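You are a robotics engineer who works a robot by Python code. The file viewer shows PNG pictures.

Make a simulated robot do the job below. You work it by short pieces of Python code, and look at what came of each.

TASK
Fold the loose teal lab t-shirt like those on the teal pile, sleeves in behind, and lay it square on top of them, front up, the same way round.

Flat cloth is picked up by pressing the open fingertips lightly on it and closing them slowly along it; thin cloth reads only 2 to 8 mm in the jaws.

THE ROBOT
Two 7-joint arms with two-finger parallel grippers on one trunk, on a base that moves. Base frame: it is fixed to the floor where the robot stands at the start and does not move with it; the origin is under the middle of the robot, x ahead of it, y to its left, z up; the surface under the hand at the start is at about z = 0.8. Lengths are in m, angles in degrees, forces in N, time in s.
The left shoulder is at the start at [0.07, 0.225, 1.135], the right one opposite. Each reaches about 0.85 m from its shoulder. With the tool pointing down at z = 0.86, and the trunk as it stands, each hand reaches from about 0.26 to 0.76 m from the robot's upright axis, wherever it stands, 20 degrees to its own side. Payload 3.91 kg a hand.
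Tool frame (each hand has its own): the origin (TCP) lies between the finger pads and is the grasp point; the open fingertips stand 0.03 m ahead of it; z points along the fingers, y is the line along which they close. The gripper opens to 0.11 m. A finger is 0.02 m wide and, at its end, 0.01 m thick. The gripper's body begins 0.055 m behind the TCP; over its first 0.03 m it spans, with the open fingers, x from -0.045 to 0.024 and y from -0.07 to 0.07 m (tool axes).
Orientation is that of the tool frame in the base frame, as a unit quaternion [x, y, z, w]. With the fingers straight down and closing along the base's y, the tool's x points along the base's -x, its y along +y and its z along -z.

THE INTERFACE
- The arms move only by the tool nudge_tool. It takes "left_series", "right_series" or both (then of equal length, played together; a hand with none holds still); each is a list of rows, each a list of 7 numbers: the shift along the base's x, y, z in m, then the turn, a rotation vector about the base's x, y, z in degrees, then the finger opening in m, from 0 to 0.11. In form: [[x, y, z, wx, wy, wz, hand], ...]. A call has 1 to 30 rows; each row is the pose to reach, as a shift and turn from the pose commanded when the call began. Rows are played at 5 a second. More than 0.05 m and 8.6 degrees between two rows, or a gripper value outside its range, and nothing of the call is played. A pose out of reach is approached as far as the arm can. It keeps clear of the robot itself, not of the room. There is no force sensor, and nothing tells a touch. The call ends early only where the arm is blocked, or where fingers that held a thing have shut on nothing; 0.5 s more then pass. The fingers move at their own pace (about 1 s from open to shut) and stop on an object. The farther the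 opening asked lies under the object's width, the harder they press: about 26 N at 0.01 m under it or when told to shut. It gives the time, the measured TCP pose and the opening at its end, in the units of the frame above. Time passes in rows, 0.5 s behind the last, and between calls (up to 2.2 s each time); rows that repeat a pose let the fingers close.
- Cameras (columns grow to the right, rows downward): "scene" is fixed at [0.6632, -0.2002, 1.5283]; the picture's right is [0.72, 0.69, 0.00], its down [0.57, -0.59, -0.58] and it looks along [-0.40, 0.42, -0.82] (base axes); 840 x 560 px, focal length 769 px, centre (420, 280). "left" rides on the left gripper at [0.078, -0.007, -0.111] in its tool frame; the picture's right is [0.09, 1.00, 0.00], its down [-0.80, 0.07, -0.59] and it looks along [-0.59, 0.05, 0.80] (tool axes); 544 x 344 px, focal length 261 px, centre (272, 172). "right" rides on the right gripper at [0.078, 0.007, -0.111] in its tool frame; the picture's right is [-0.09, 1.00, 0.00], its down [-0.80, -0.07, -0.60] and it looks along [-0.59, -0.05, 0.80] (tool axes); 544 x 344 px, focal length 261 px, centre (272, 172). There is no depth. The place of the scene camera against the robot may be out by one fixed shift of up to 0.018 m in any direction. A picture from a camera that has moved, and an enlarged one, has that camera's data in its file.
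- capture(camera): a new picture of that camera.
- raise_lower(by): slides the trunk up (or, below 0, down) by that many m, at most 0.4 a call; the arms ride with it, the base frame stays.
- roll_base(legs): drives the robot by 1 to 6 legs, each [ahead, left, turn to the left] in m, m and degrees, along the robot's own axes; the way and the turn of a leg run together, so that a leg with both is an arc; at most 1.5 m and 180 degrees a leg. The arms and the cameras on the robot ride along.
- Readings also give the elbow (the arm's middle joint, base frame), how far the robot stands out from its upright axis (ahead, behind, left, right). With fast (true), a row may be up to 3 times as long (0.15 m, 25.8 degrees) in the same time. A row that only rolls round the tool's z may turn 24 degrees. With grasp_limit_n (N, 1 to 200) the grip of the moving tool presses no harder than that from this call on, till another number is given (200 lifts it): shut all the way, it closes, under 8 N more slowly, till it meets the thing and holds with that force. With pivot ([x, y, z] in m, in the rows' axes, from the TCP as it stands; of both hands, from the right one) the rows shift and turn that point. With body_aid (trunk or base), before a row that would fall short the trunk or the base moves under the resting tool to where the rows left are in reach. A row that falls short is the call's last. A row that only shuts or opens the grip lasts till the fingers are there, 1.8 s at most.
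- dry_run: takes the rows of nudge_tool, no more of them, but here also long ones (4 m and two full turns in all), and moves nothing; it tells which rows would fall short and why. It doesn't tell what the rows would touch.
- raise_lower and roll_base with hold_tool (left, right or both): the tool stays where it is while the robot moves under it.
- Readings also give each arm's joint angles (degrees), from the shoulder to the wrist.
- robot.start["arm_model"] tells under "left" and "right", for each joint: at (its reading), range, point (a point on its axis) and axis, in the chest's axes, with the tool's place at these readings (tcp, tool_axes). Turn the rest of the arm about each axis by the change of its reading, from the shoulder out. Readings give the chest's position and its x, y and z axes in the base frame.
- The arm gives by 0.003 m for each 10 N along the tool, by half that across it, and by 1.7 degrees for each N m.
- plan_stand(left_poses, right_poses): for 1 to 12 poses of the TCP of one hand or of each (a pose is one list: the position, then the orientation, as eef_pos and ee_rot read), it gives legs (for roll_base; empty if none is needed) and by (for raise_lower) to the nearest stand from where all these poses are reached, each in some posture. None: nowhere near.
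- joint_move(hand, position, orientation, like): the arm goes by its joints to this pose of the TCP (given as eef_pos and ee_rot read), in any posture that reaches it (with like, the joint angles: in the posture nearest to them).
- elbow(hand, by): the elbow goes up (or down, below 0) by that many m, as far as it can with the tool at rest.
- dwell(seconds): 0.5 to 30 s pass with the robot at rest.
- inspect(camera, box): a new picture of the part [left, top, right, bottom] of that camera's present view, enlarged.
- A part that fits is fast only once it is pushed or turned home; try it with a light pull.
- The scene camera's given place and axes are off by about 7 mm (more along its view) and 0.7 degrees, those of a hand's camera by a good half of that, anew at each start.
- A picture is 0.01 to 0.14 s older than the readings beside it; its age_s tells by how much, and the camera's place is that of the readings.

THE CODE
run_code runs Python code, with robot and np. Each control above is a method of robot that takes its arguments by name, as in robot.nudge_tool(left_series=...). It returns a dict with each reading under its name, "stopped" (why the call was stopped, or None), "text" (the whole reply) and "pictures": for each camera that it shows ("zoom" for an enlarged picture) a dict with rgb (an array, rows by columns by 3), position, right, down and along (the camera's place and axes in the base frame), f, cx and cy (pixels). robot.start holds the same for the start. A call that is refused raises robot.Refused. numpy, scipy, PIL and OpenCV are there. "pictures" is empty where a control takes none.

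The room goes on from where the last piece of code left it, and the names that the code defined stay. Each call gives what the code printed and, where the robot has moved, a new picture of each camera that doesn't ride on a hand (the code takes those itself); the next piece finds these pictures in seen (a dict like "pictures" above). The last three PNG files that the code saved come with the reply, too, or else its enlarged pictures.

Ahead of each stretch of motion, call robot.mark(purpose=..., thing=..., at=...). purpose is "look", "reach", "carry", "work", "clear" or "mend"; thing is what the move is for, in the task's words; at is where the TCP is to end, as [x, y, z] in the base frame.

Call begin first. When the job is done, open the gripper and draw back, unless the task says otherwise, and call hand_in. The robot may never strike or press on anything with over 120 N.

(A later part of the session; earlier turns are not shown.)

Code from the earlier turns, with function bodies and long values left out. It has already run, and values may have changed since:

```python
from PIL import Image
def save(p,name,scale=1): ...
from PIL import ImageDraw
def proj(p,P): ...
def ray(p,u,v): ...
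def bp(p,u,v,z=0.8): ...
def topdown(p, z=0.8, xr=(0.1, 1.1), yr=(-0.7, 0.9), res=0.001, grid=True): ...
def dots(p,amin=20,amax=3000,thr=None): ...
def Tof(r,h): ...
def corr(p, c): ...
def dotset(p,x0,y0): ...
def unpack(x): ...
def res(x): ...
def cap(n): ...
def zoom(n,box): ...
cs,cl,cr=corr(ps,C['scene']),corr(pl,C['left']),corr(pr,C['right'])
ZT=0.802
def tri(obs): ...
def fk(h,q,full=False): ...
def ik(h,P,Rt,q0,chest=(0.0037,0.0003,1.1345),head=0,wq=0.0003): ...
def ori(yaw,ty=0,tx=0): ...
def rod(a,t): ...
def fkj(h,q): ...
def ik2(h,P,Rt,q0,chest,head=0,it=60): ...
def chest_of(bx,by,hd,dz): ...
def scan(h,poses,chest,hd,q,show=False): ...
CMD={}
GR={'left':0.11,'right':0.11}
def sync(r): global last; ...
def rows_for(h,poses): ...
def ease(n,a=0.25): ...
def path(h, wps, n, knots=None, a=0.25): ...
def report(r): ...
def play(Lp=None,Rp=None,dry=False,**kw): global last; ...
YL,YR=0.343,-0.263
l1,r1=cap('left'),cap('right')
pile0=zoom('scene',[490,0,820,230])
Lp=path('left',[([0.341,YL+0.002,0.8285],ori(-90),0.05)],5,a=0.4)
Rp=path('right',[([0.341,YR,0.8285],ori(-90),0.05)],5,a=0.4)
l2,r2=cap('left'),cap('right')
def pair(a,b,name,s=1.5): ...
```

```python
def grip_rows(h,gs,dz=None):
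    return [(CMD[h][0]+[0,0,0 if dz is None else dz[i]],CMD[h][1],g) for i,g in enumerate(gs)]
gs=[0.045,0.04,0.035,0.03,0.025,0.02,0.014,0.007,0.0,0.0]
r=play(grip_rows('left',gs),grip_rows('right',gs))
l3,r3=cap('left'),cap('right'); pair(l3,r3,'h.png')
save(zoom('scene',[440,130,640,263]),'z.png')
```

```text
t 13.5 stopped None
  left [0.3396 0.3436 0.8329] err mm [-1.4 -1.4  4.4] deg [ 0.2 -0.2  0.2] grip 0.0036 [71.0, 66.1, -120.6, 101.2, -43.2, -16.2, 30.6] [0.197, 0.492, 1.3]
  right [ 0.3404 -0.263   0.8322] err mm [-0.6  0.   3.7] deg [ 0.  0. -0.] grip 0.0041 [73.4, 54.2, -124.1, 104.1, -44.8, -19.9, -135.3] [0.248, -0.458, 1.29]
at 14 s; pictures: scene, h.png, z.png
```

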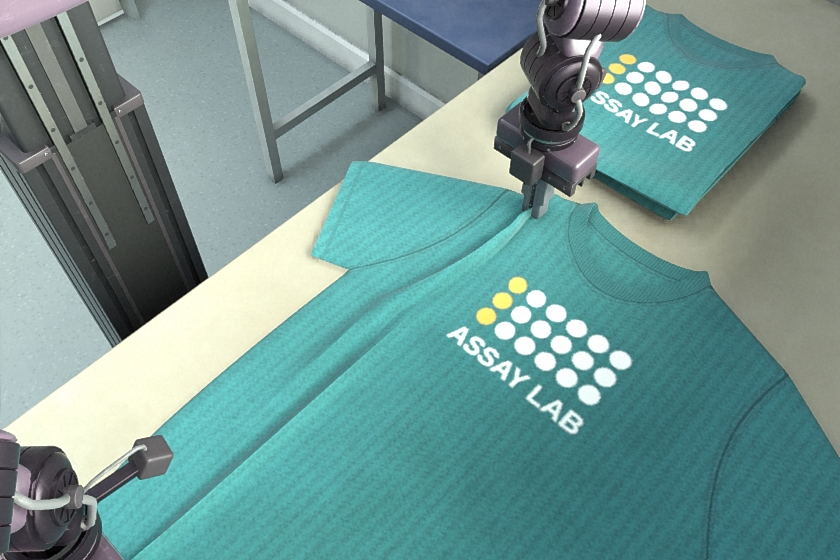

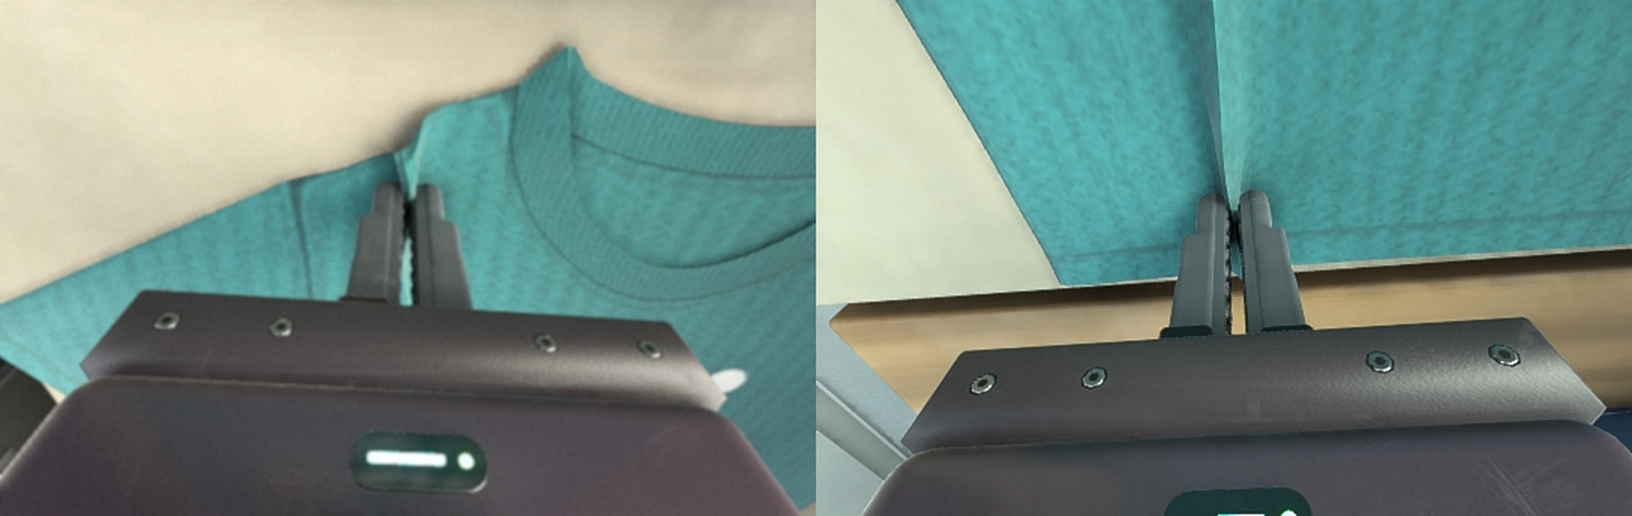

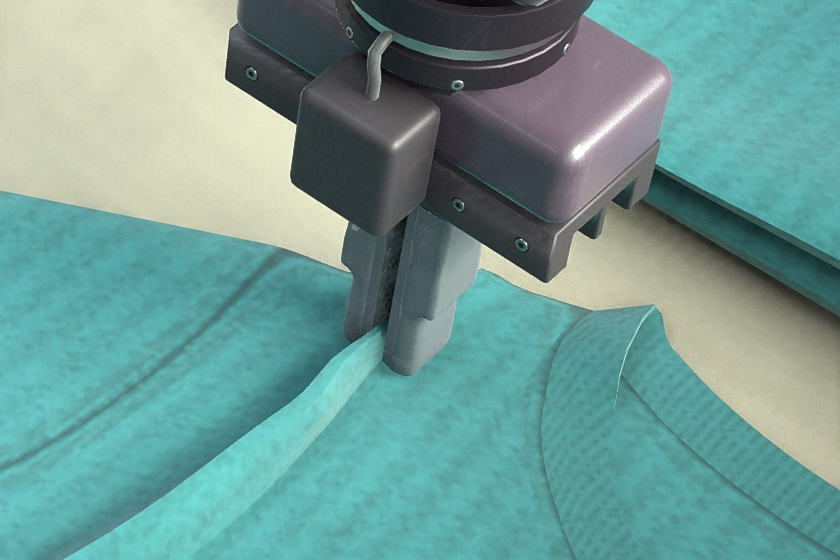

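```python
robot.mark(purpose='work',thing='loose teal t-shirt: fold the near side and sleeve in behind',at=[0.565,YL,1.09])
yl,yr=YL+0.002+0.003,YR-0.003
def both(wps,n,yl,yr,g=0.0,**k):
    return (path('left',[([x,yl,z],ori(-90,t),g) for x,z,t in wps],n,**k),path('right',[([x,yr,z],ori(-90,t),g) for x,z,t in wps],n,**k))
Lp,Rp=both([(0.355,0.865,0),(0.45,0.985,0),(0.565,1.09,0)],20,yl,yr)
d=play(Lp,Rp,dry=True)
if 'every row' in d['text']:
    r=play(Lp,Rp)
    l4,r4=cap('left'),cap('right'); pair(l4,r4,'h.png')
```

```text
every row is in reach
t 18.9 stopped None
  left [0.564  0.3469 1.092 ] err mm [-1.  -1.1  2. ] deg [ 0.1 -0.1  0.2] grip 0.0036 [107.9, 45.6, -119.7, 75.3, -76.6, 15.9, 28.6] [0.285, 0.427, 1.413]
  right [ 0.5638 -0.2661  1.0906] err mm [-1.2 -0.1  0.6] deg [-0.2  0.2 -0. ] grip 0.0041 [107.6, 38.2, -118.7, 79.8, -75.1, 16.5, -139.8] [0.308, -0.397, 1.42]
at 19 s; pictures: scene, h.png
```

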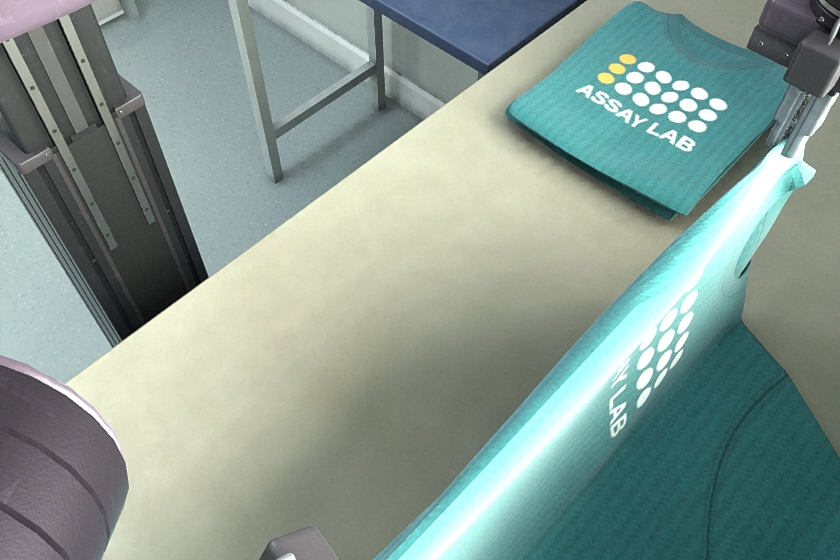

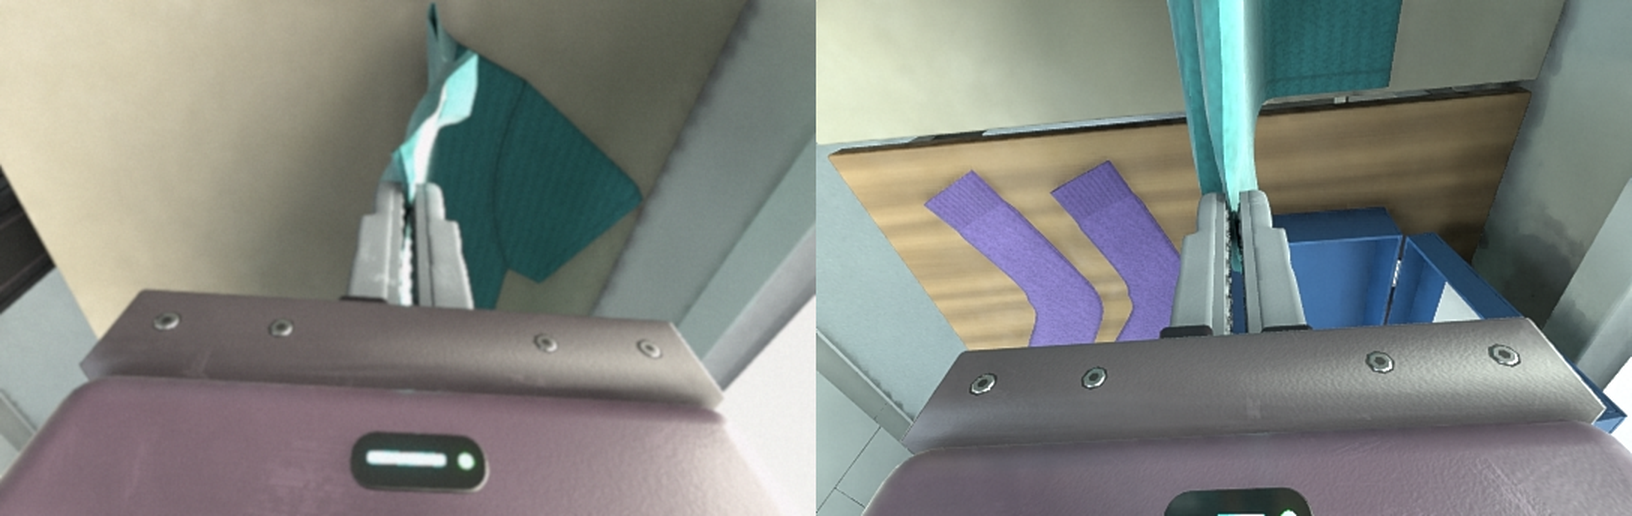

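```python
pile1=zoom('scene',[490,0,820,230])
s4=cap('scene')
a=zoom('left',[200,0,400,126]); b=zoom('right',[180,0,380,126]); pair(a,b,'h.png')
im=Image.fromarray(s4['rgb']).resize((1680,1120),Image.LANCZOS); d=ImageDraw.Draw(im)
for z in (1.075,1.06,1.04,1.02):
    uv=proj(s4,np.array([[0.564,y,z] for y in np.linspace(-0.1,0.347,20)]))[0]*2; d.line([tuple(x) for x in uv],fill=(255,0,0))
im.crop((700,200,1680,1120)).save('s.png')
topdown(pile1,z=0.833,xr=(0.15,0.55),yr=(0.38,0.85),res=0.0005).save('pile1t.png')
```

```text
at 19 s; pictures: h.png, s.png, pile1t.png
```

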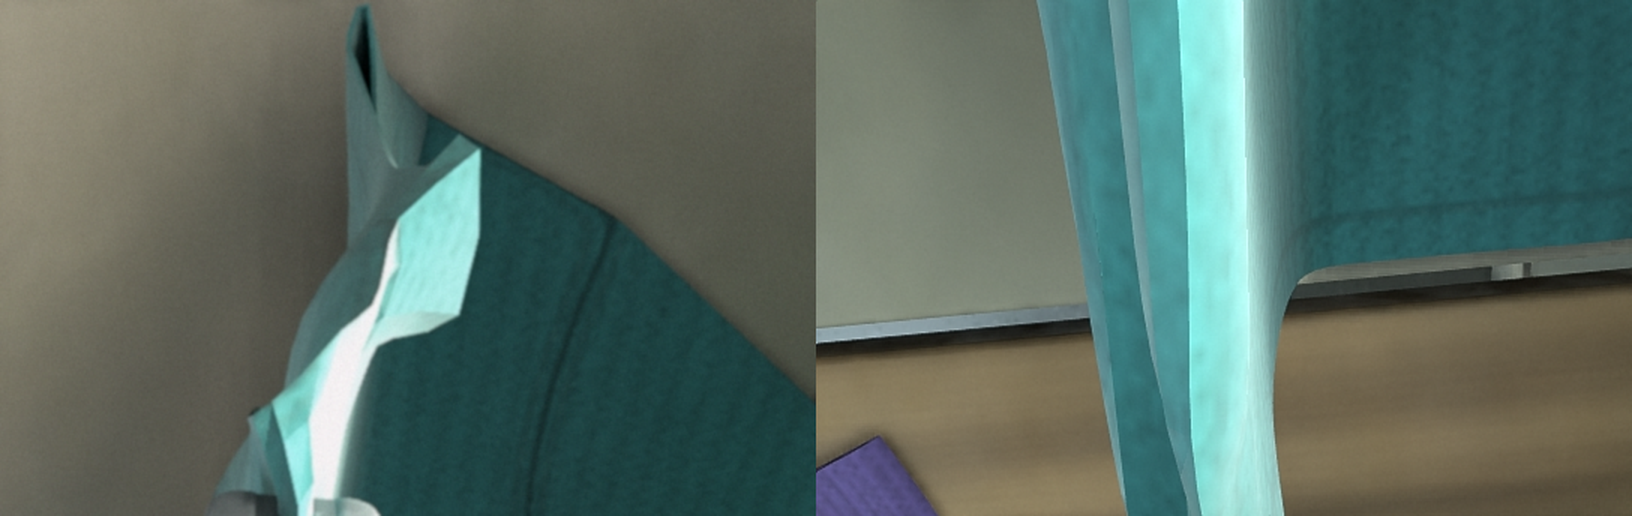

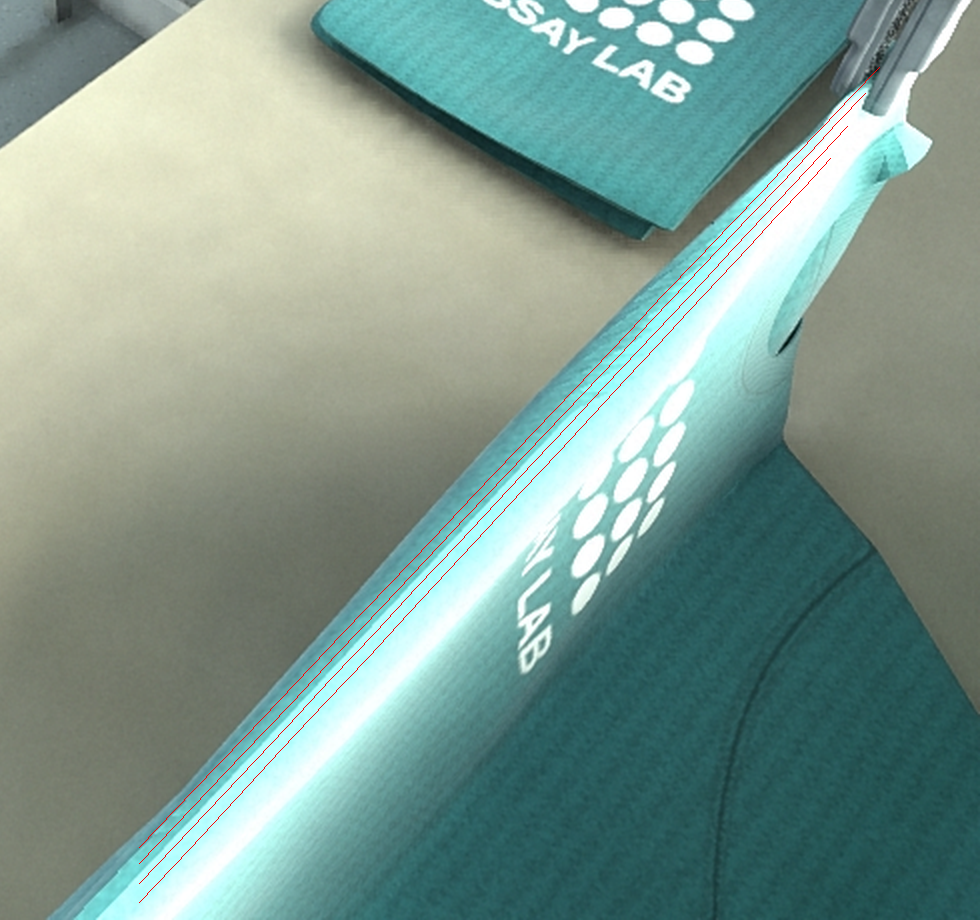

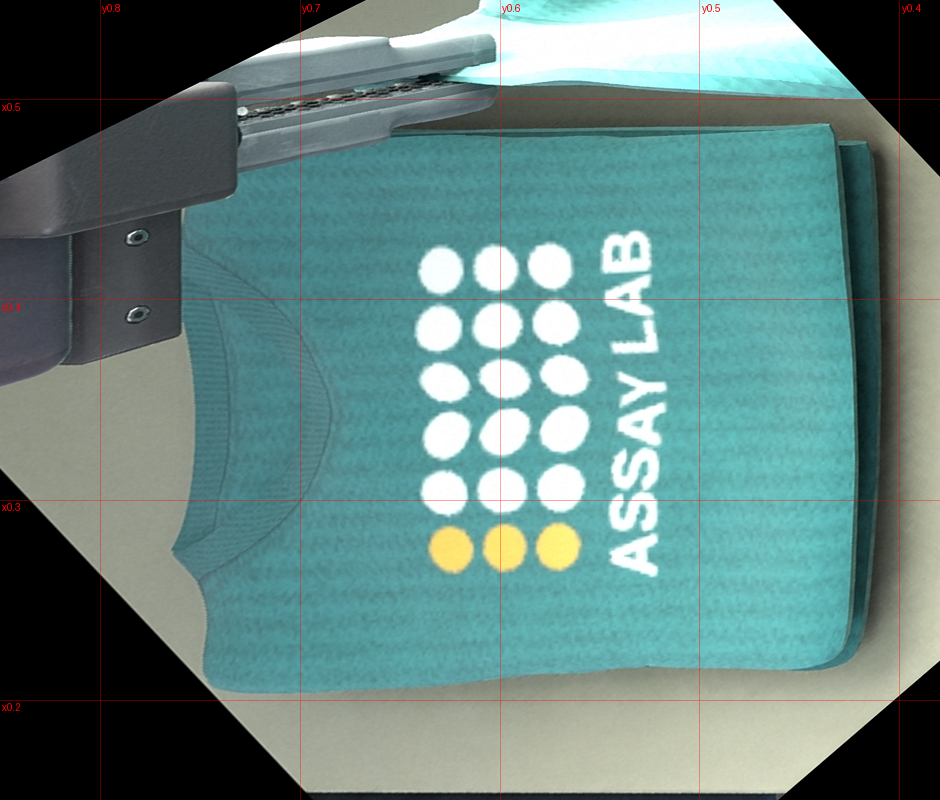

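```python
def bpy_(p,u,v,y):
    d=ray(p,u,v); return p['position']+d*(y-p['position'][1])/d[1]
zz=zoom('scene',[590,270,740,450]); save(zz,'z.png',1.5)
for n,(u,v) in dict(tip=(641,196),low=(540,283),pit=(507,268),sh=(525,80)).items(): print(n,np.round(bp(l4,u/1.5,v/1.5,ZT),3))
print('hem far',np.round(bp(r4,(1390-816)/1.5,86/1.5,ZT),3))
for (u,v) in [(678,400),(670,443),(661,482),(650,518)]:
    print(np.round(bpy_(s4,(u+700)/2,(v+200)/2,0.239),3))
for (u,v) in [(595,470),(591,515),(587,556),(582,594)]:
    print(np.round(bpy_(s4,(u+700)/2,(v+200)/2,0.183),3))
```

```text
tip [0.844 0.239 0.802]
low [0.766 0.102 0.802]
pit [0.716 0.123 0.802]
sh [0.678 0.349 0.802]
hem far [ 0.714 -0.294  0.802]
[0.574 0.239 0.955]
[0.58  0.239 0.925]
[0.584 0.239 0.895]
[0.588 0.239 0.865]
[0.568 0.183 0.954]
[0.574 0.183 0.923]
[0.581 0.183 0.893]
[0.587 0.183 0.862]
at 19 s; pictures: z.png
```

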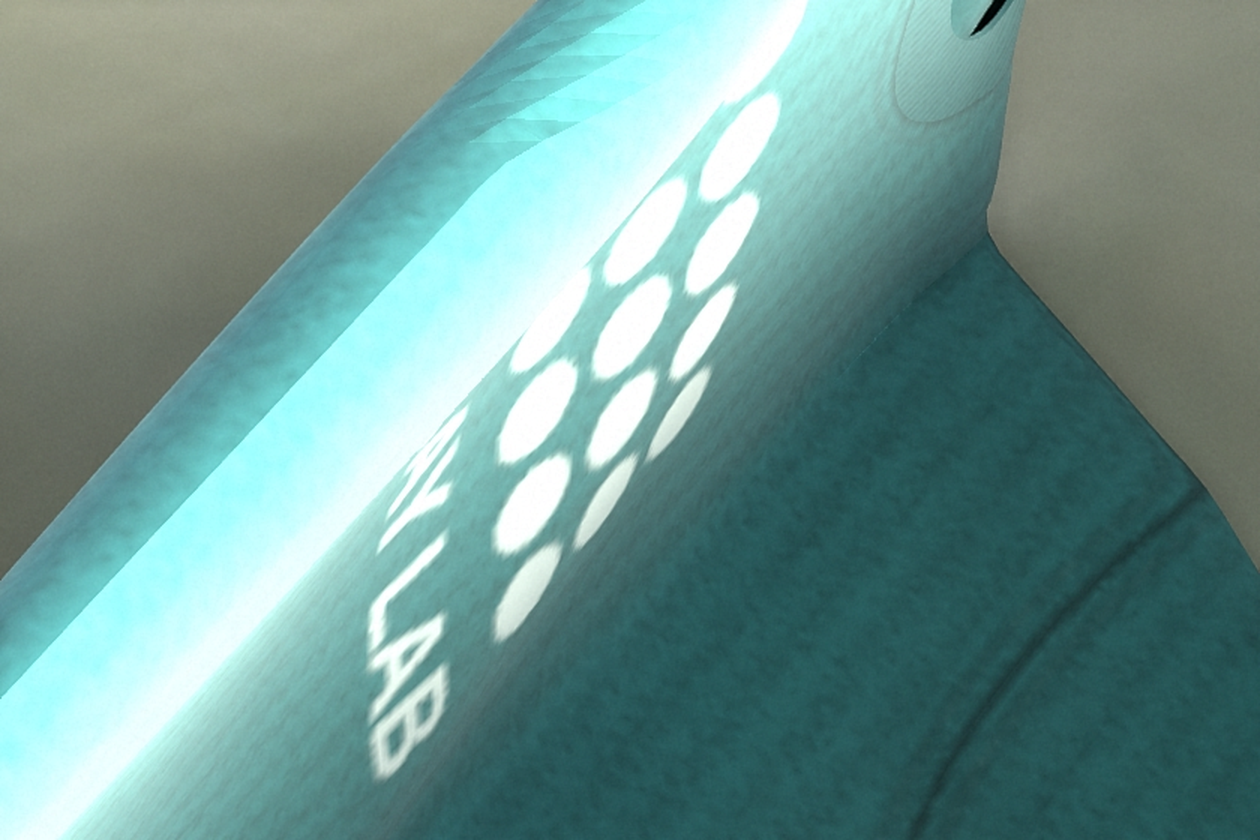

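```python
robot.mark(purpose='work',thing='loose teal t-shirt: fold the near side and sleeve in behind',at=[0.29,YL,0.842])
Lp,Rp=both([(0.535,1.068,-2),(0.42,0.958,-10),(0.312,0.855,-19),(0.29,0.842,-20)],28,yl,yr,a=0.15)
d=play(Lp,Rp,dry=True)
if 'every row' in d['text']:
    r=play(Lp,Rp)
    l5,r5=cap('left'),cap('right'); pair(l5,r5,'h.png')
    s5=cap('scene'); topdown(s5,z=0.805,xr=(0.1,0.85),yr=(-0.35,0.5),res=0.0008).save('t.png')
```

```text
every row is in reach
t 25.4 stopped None
  left [0.2886 0.347  0.8445] err mm [-1.4 -1.   2.5] deg [-0.1  0.  -0. ] grip 0.0035 [61.4, 83.2, -127.4, 116.8, -4.8, -31.7, 6.7] [0.109, 0.521, 1.319]
  right [ 0.2881 -0.2666  0.8432] err mm [-1.9 -0.6  1.2] deg [-0.3  0.2  0. ] grip 0.0039 [61.7, 70.5, -128.9, 120.3, -6.3, -44.7, -163.5] [0.165, -0.503, 1.289]
at 26 s; pictures: scene, h.png, t.png
```

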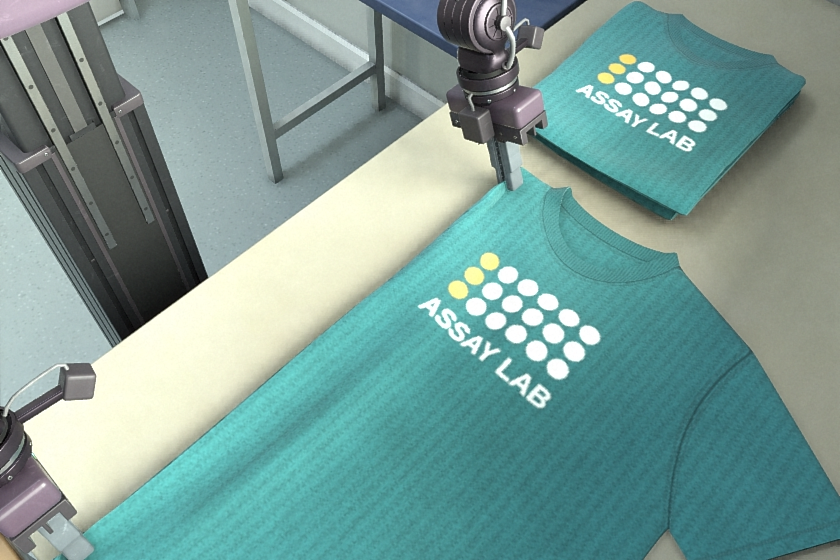

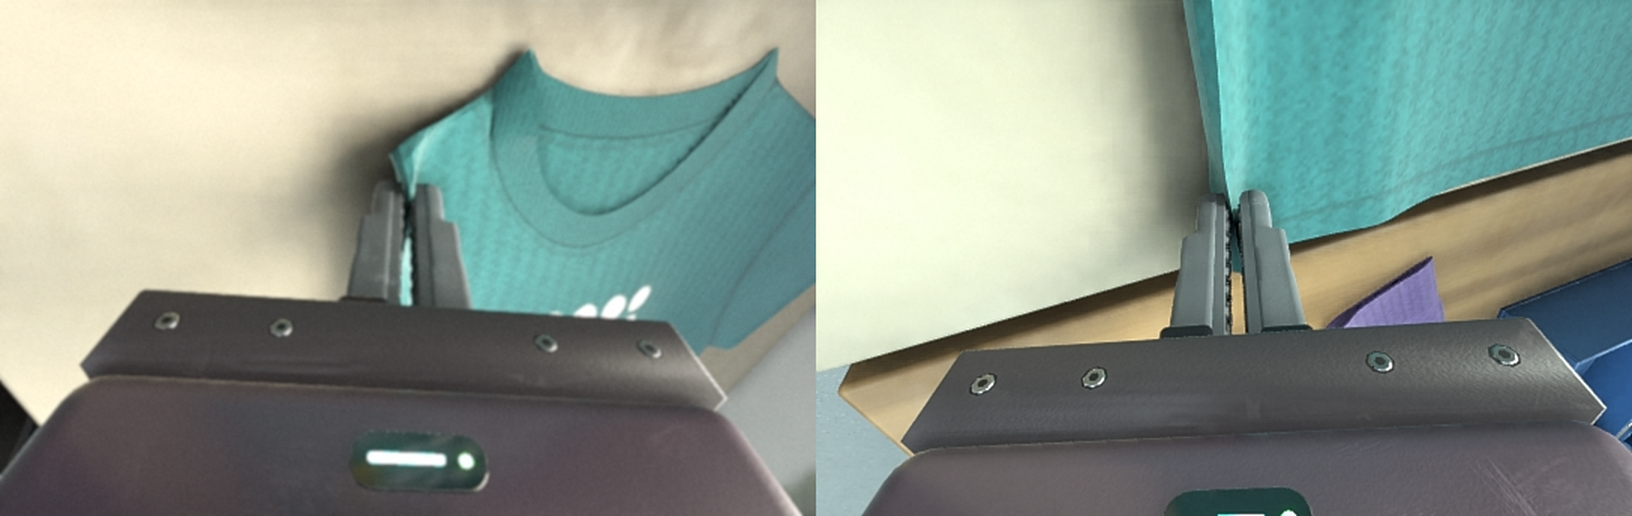

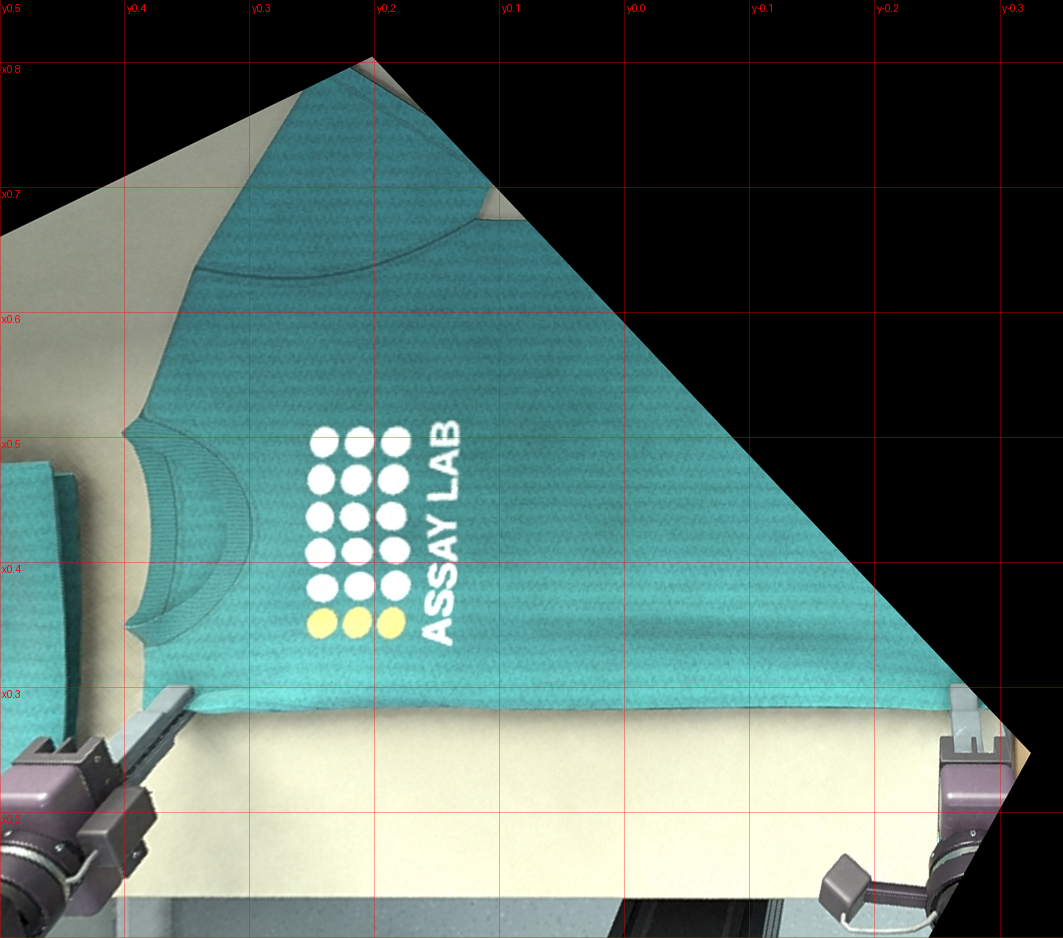

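```python
robot.mark(purpose='clear',thing='loose teal t-shirt, near fold',at=[0.275,YL,0.89])
def rel(h,y):
    pp=grip_rows(h,[0.016,0.03]); g0=GR[h]; GR[h]=0.03
    pp+=path(h,[([0.275,y,0.89],ori(-90,-17),0.04)],4,a=0.35); GR[h]=g0
    return pp
r=play(rel('left',yl),rel('right',yr))
s6=cap('scene'); topdown(s6,z=0.806,xr=(0.1,0.85),yr=(-0.35,0.5),res=0.0008).save('t.png')
l6,r6=cap('left'),cap('right'); pair(l6,r6,'h.png')
```

```text
t 28.3 stopped None
  left [0.2734 0.3467 0.893 ] err mm [-1.6 -1.3  3. ] deg [-0.  -0.2  0.2] grip 0.0405 [64.8, 93.6, -122.5, 126.2, -17.8, -32.4, 7.9] [0.064, 0.525, 1.345]
  right [ 0.2735 -0.267   0.891 ] err mm [-1.5 -1.   1. ] deg [-0.1 -0.2 -0. ] grip 0.0399 [66.2, 79.0, -125.4, 129.8, -20.2, -45.5, -158.8] [0.132, -0.516, 1.314]
at 28 s; pictures: scene, t.png, h.png
```

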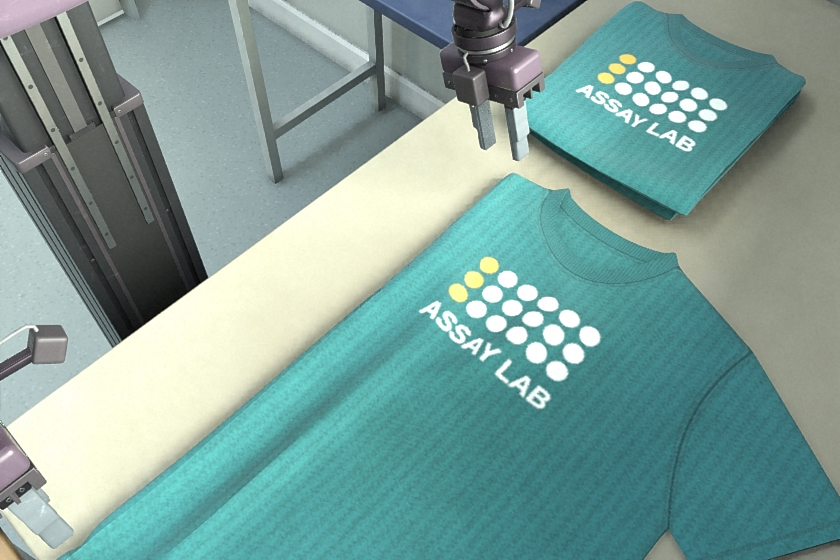

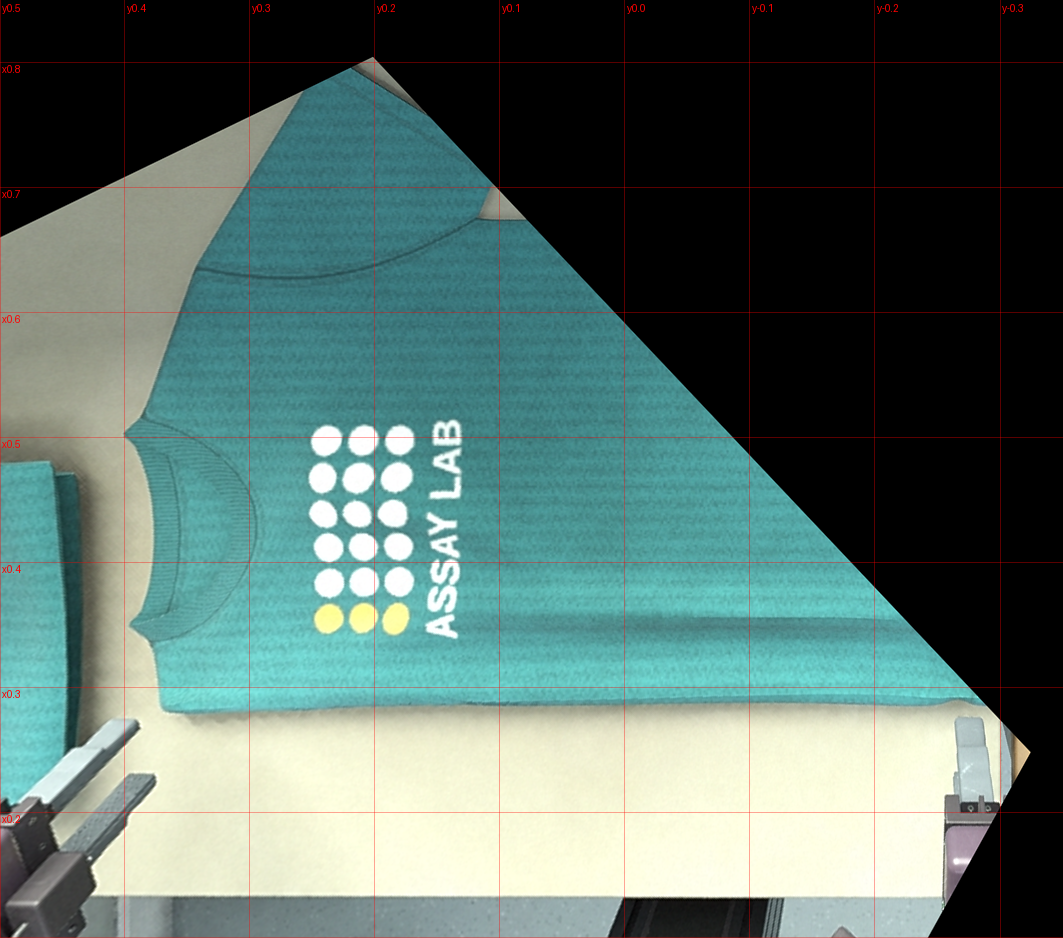

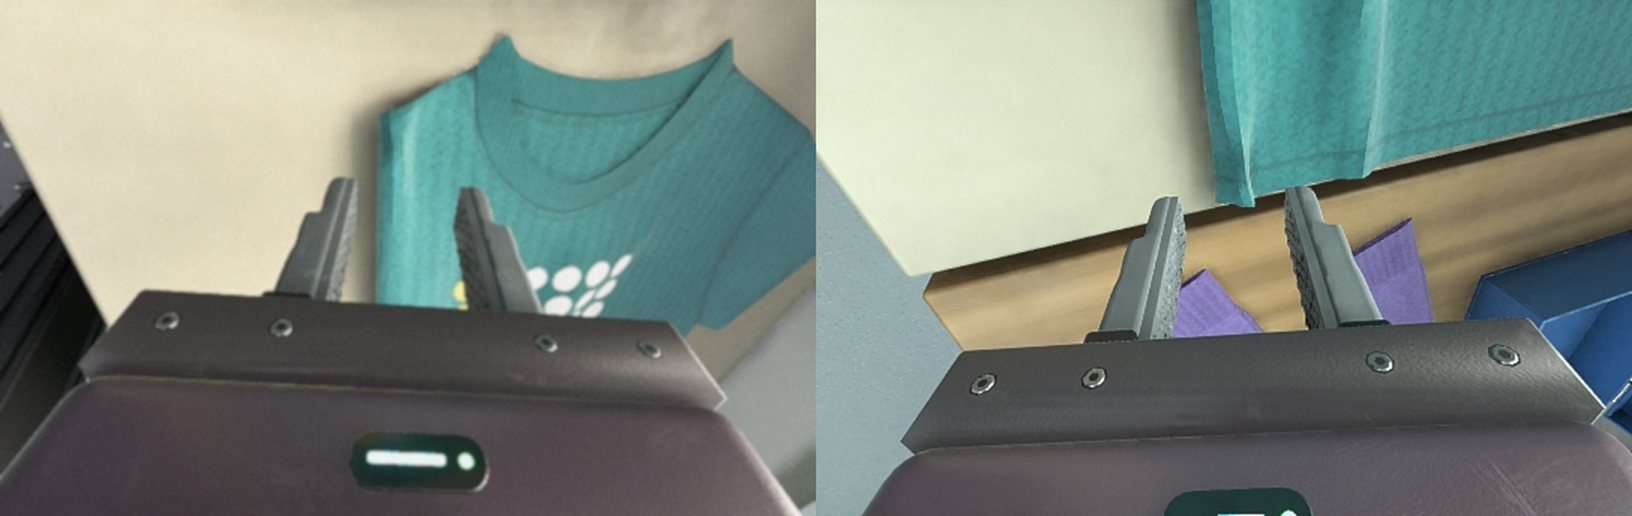

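```python
print({h:(np.round(CMD[h][0],4),GR[h]) for h in CMD})
a=zoom('right',[200,0,440,152]); b=zoom('left',[220,10,460,162]); pair(b,a,'h.png')
save(zoom('scene',[30,280,450,560]),'z.png',1.8)
r=robot.capture(camera='scene'); print({k:v for k,v in r.items() if k not in('pictures',)})
```

```text
{'left': (array([0.275, 0.348, 0.89 ]), np.float64(0.04)), 'right': (array([ 0.275, -0.266,  0.89 ]), np.float64(0.04))}
{'stopped': None, 'text': 'taken', 'taken': ''}
at 28 s; pictures: h.png, z.png
```

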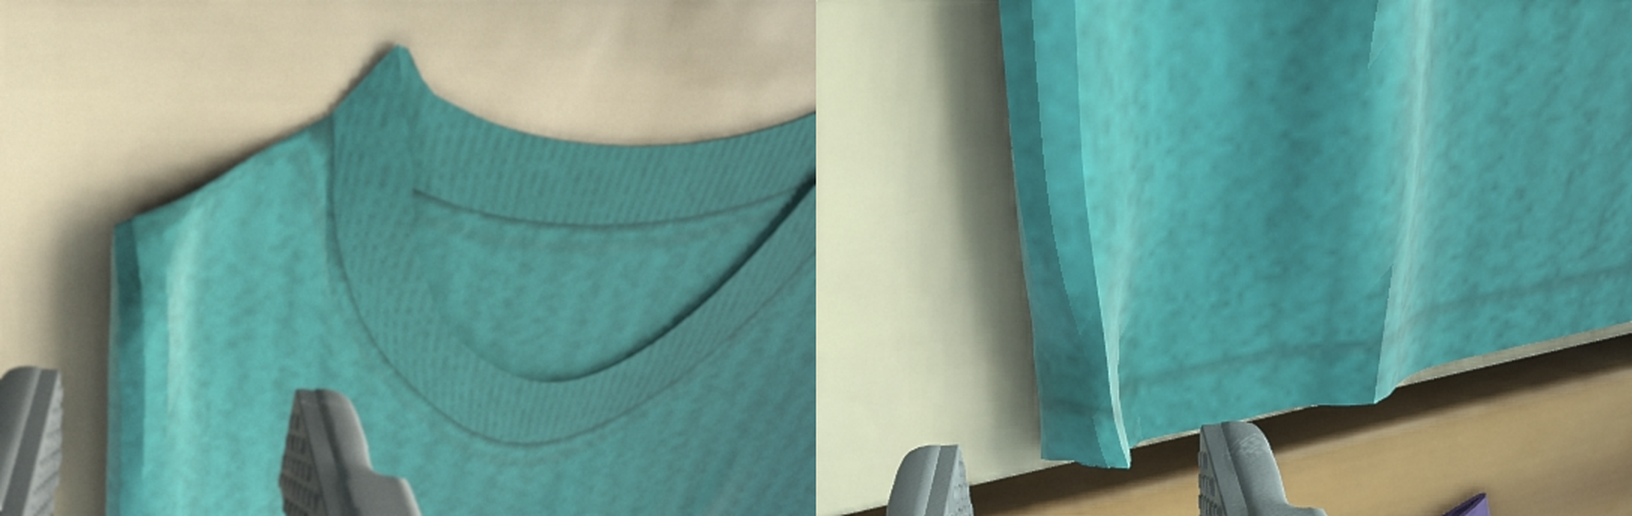

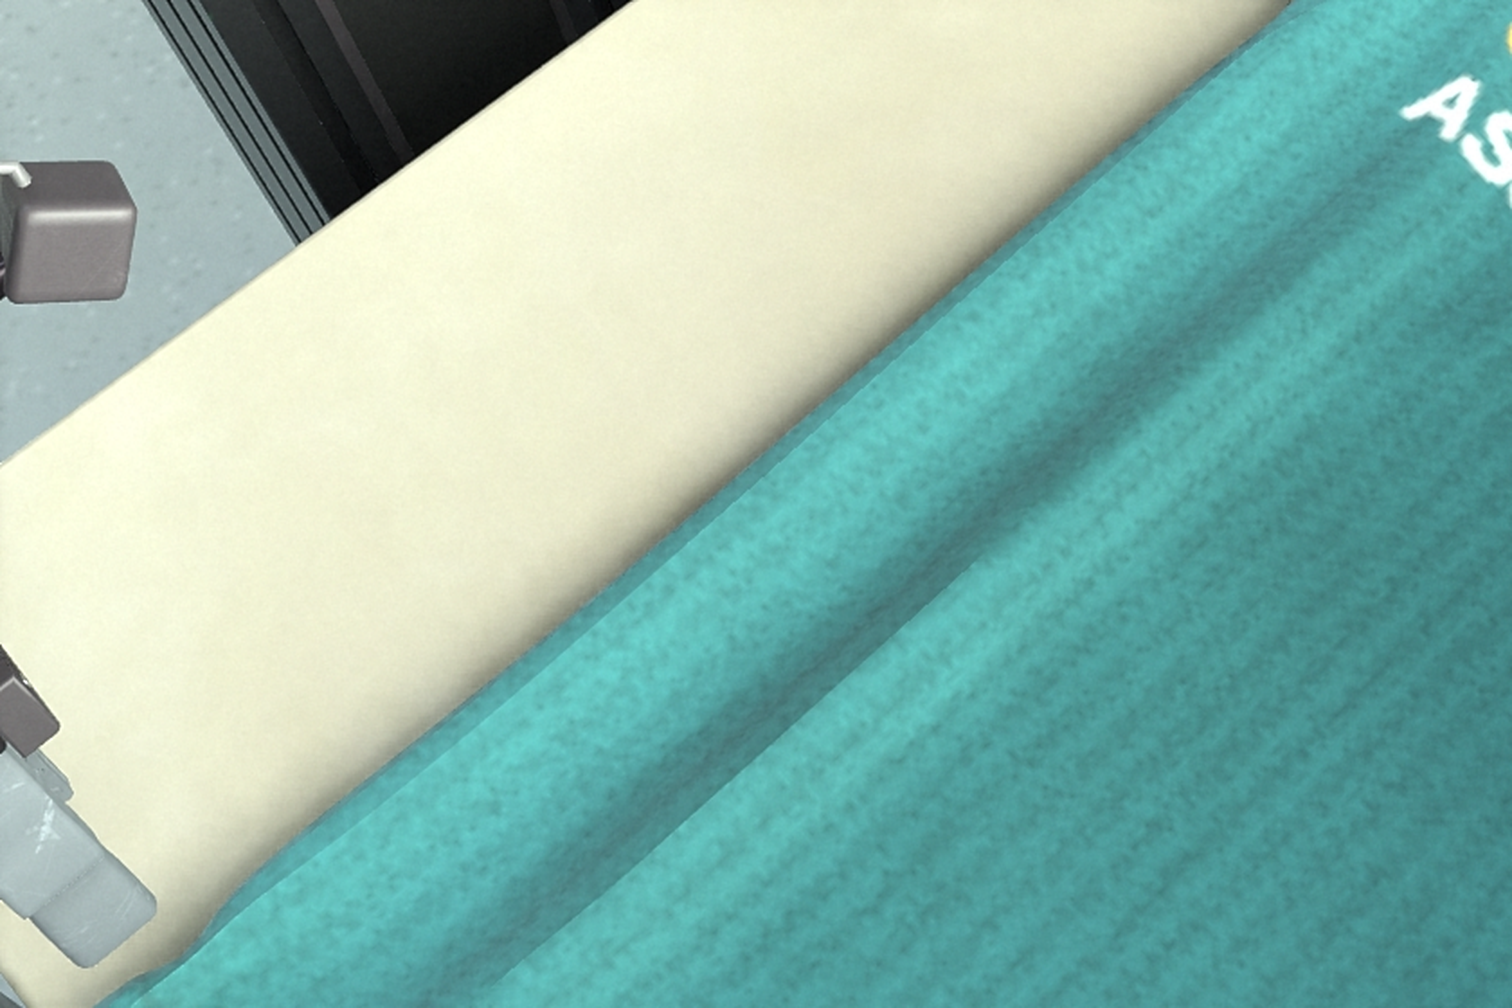

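```python
YL2,YR2=0.341,-0.263
robot.mark(purpose='reach',thing='loose teal t-shirt, far side fold line',at=[0.566,YL2,0.83])
def reach2(h,y,z): return path(h,[([0.42,y,0.895],ori(-90,-7),0.047),([0.545,y,0.878],ori(-90),0.05),([0.566,y,0.853],ori(-90),0.05),([0.566,y,z],ori(-90),0.05)],16,knots=[0,0.36,0.7,0.85,1])
Lp,Rp=reach2('left',YL2,0.8285),reach2('right',YR2,0.829)
d=play(Lp,Rp,dry=True)
if 'every row' in d['text']:
    r=play(Lp,Rp)
    l7,r7=cap('left'),cap('right'); pair(l7,r7,'h.png')
    s7=cap('scene'); topdown(s7,z=0.806,xr=(0.1,0.85),yr=(-0.35,0.5),res=0.0008).save('t.png')
```

```text
every row is in reach
t 32.2 stopped None
  left [0.5656 0.3398 0.833 ] err mm [-0.4 -1.2  4.5] deg [-0.4 -0.1  0.2] grip 0.0498 [68.4, 30.0, -107.8, 40.9, -56.4, 8.3, 16.5] [0.318, 0.358, 1.251]
  right [ 0.5655 -0.2639  0.8321] err mm [-0.5 -0.9  3.1] deg [-0.   0.2 -0. ] grip 0.049 [70.6, 24.5, -112.1, 46.6, -55.8, 6.4, -152.3] [0.332, -0.332, 1.255]
at 33 s; pictures: scene, h.png, t.png
```

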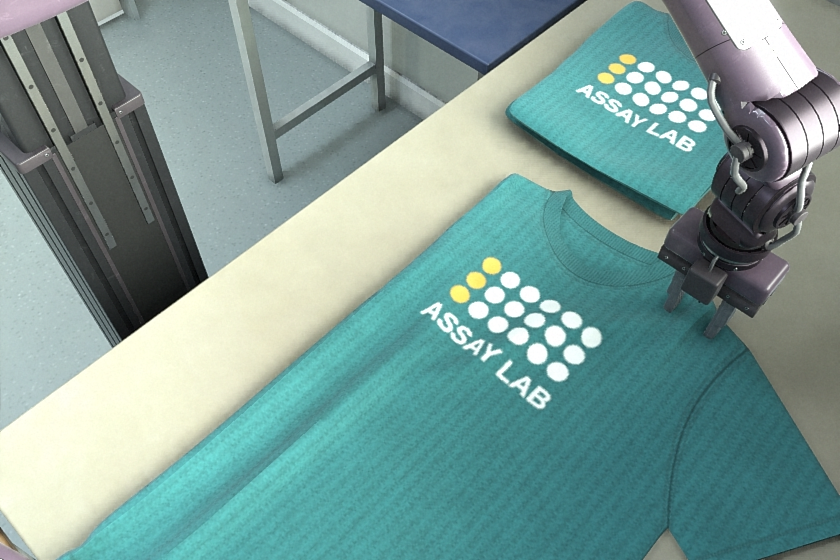

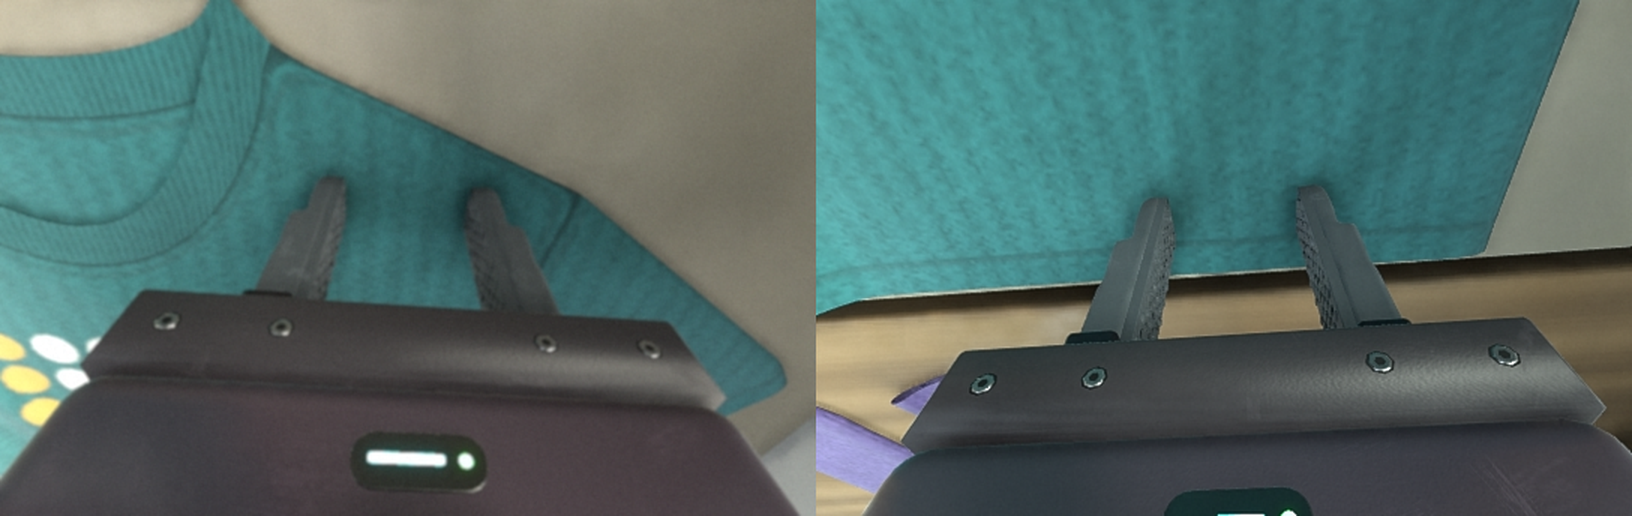

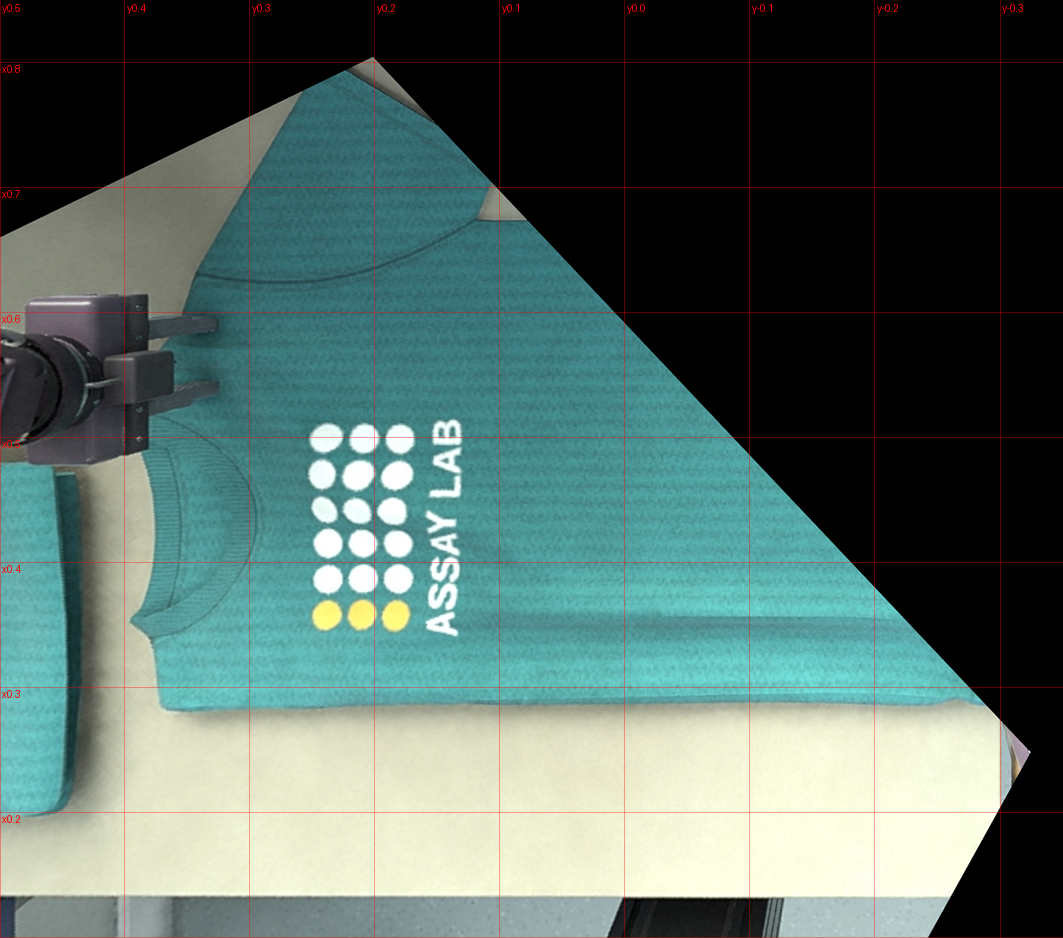

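```python
gs=[0.045,0.04,0.035,0.03,0.025,0.02,0.014,0.007,0.0,0.0]
def pinch_rows(h,gs,dirv,g0=0.05,k=0.8):
    return [(CMD[h][0]+np.array(dirv)*k*(g0-max(g,0.005))/2,CMD[h][1],g) for g in gs]
r=play(pinch_rows('left',gs,[-1,0,0]),pinch_rows('right',gs,[-1,0,0]))
l8,r8=cap('left'),cap('right'); pair(l8,r8,'h.png')
yl,yr=YL2+0.003,YR2-0.003
for top in ((0.335,1.075,10),(0.325,1.075,10),(0.325,1.085,15)):
    Lp,Rp=both([(0.535,0.865,0),(0.435,0.975,5),top],20,yl,yr); print(top); d=play(Lp,Rp,dry=True)
```

```text
t 35.8 stopped None
  left [0.5489 0.3392 0.8332] err mm [ 0.9 -1.8  4.7] deg [-0.4 -0.4  0.2] grip 0.0036 [68.4, 35.2, -106.4, 50.0, -55.8, 4.1, 18.8] [0.306, 0.382, 1.256]
  right [ 0.5483 -0.2632  0.8321] err mm [ 0.3 -0.2  3.1] deg [-0.2 -0.1 -0. ] grip 0.0038 [70.9, 28.8, -111.4, 54.8, -55.2, 2.5, -149.9] [0.325, -0.353, 1.26]
(0.335, 1.075, 10)
every row is in reach
(0.325, 1.075, 10)
every row is in reach
(0.325, 1.085, 15)
every row is in reach
at 36 s; pictures: scene, h.png
```

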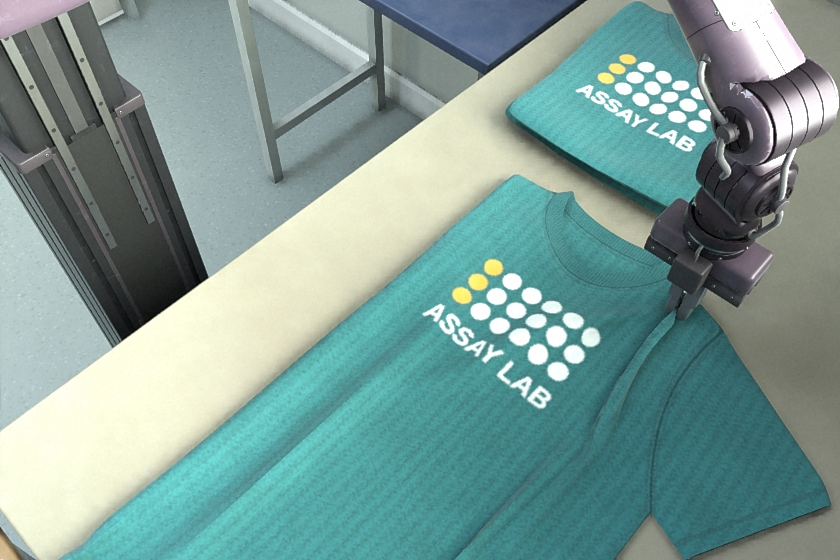

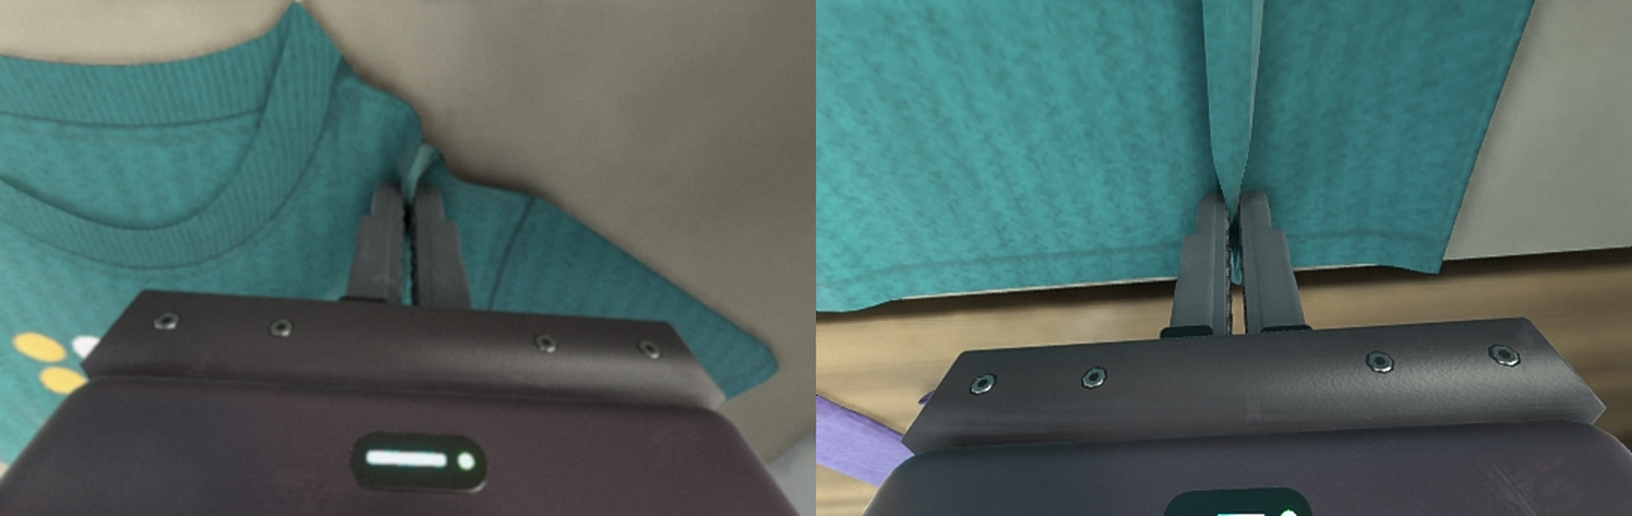

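```python
robot.mark(purpose='work',thing='loose teal t-shirt: fold the far side and sleeve in behind',at=[0.325,YL2,1.075])
Lp,Rp=both([(0.532,0.868,0),(0.44,0.988,3),(0.325,1.075,6)],22,yl,yr)
d=play(Lp,Rp,dry=True)
if 'every row' in d['text']:
    r=play(Lp,Rp)
    l9,r9=cap('left'),cap('right'); pair(l9,r9,'h.png')
    s9=cap('scene'); save(s9,'s.png',2)
```

```text
every row is in reach
t 40.7 stopped None
  left [0.3235 0.3429 1.0769] err mm [-1.5 -1.1  1.9] deg [ 0.1 -0.1 -0.1] grip 0.0035 [134.9, 80.1, -141.5, 127.6, -84.4, 5.2, 44.0] [0.126, 0.518, 1.39]
  right [ 0.324  -0.2662  1.076 ] err mm [-1.  -0.2  1. ] deg [-0.2  0.1  0. ] grip 0.0038 [116.6, 67.7, -123.4, 132.4, -80.1, 6.5, -118.2] [0.191, -0.496, 1.404]
at 41 s; pictures: scene, h.png, s.png
```

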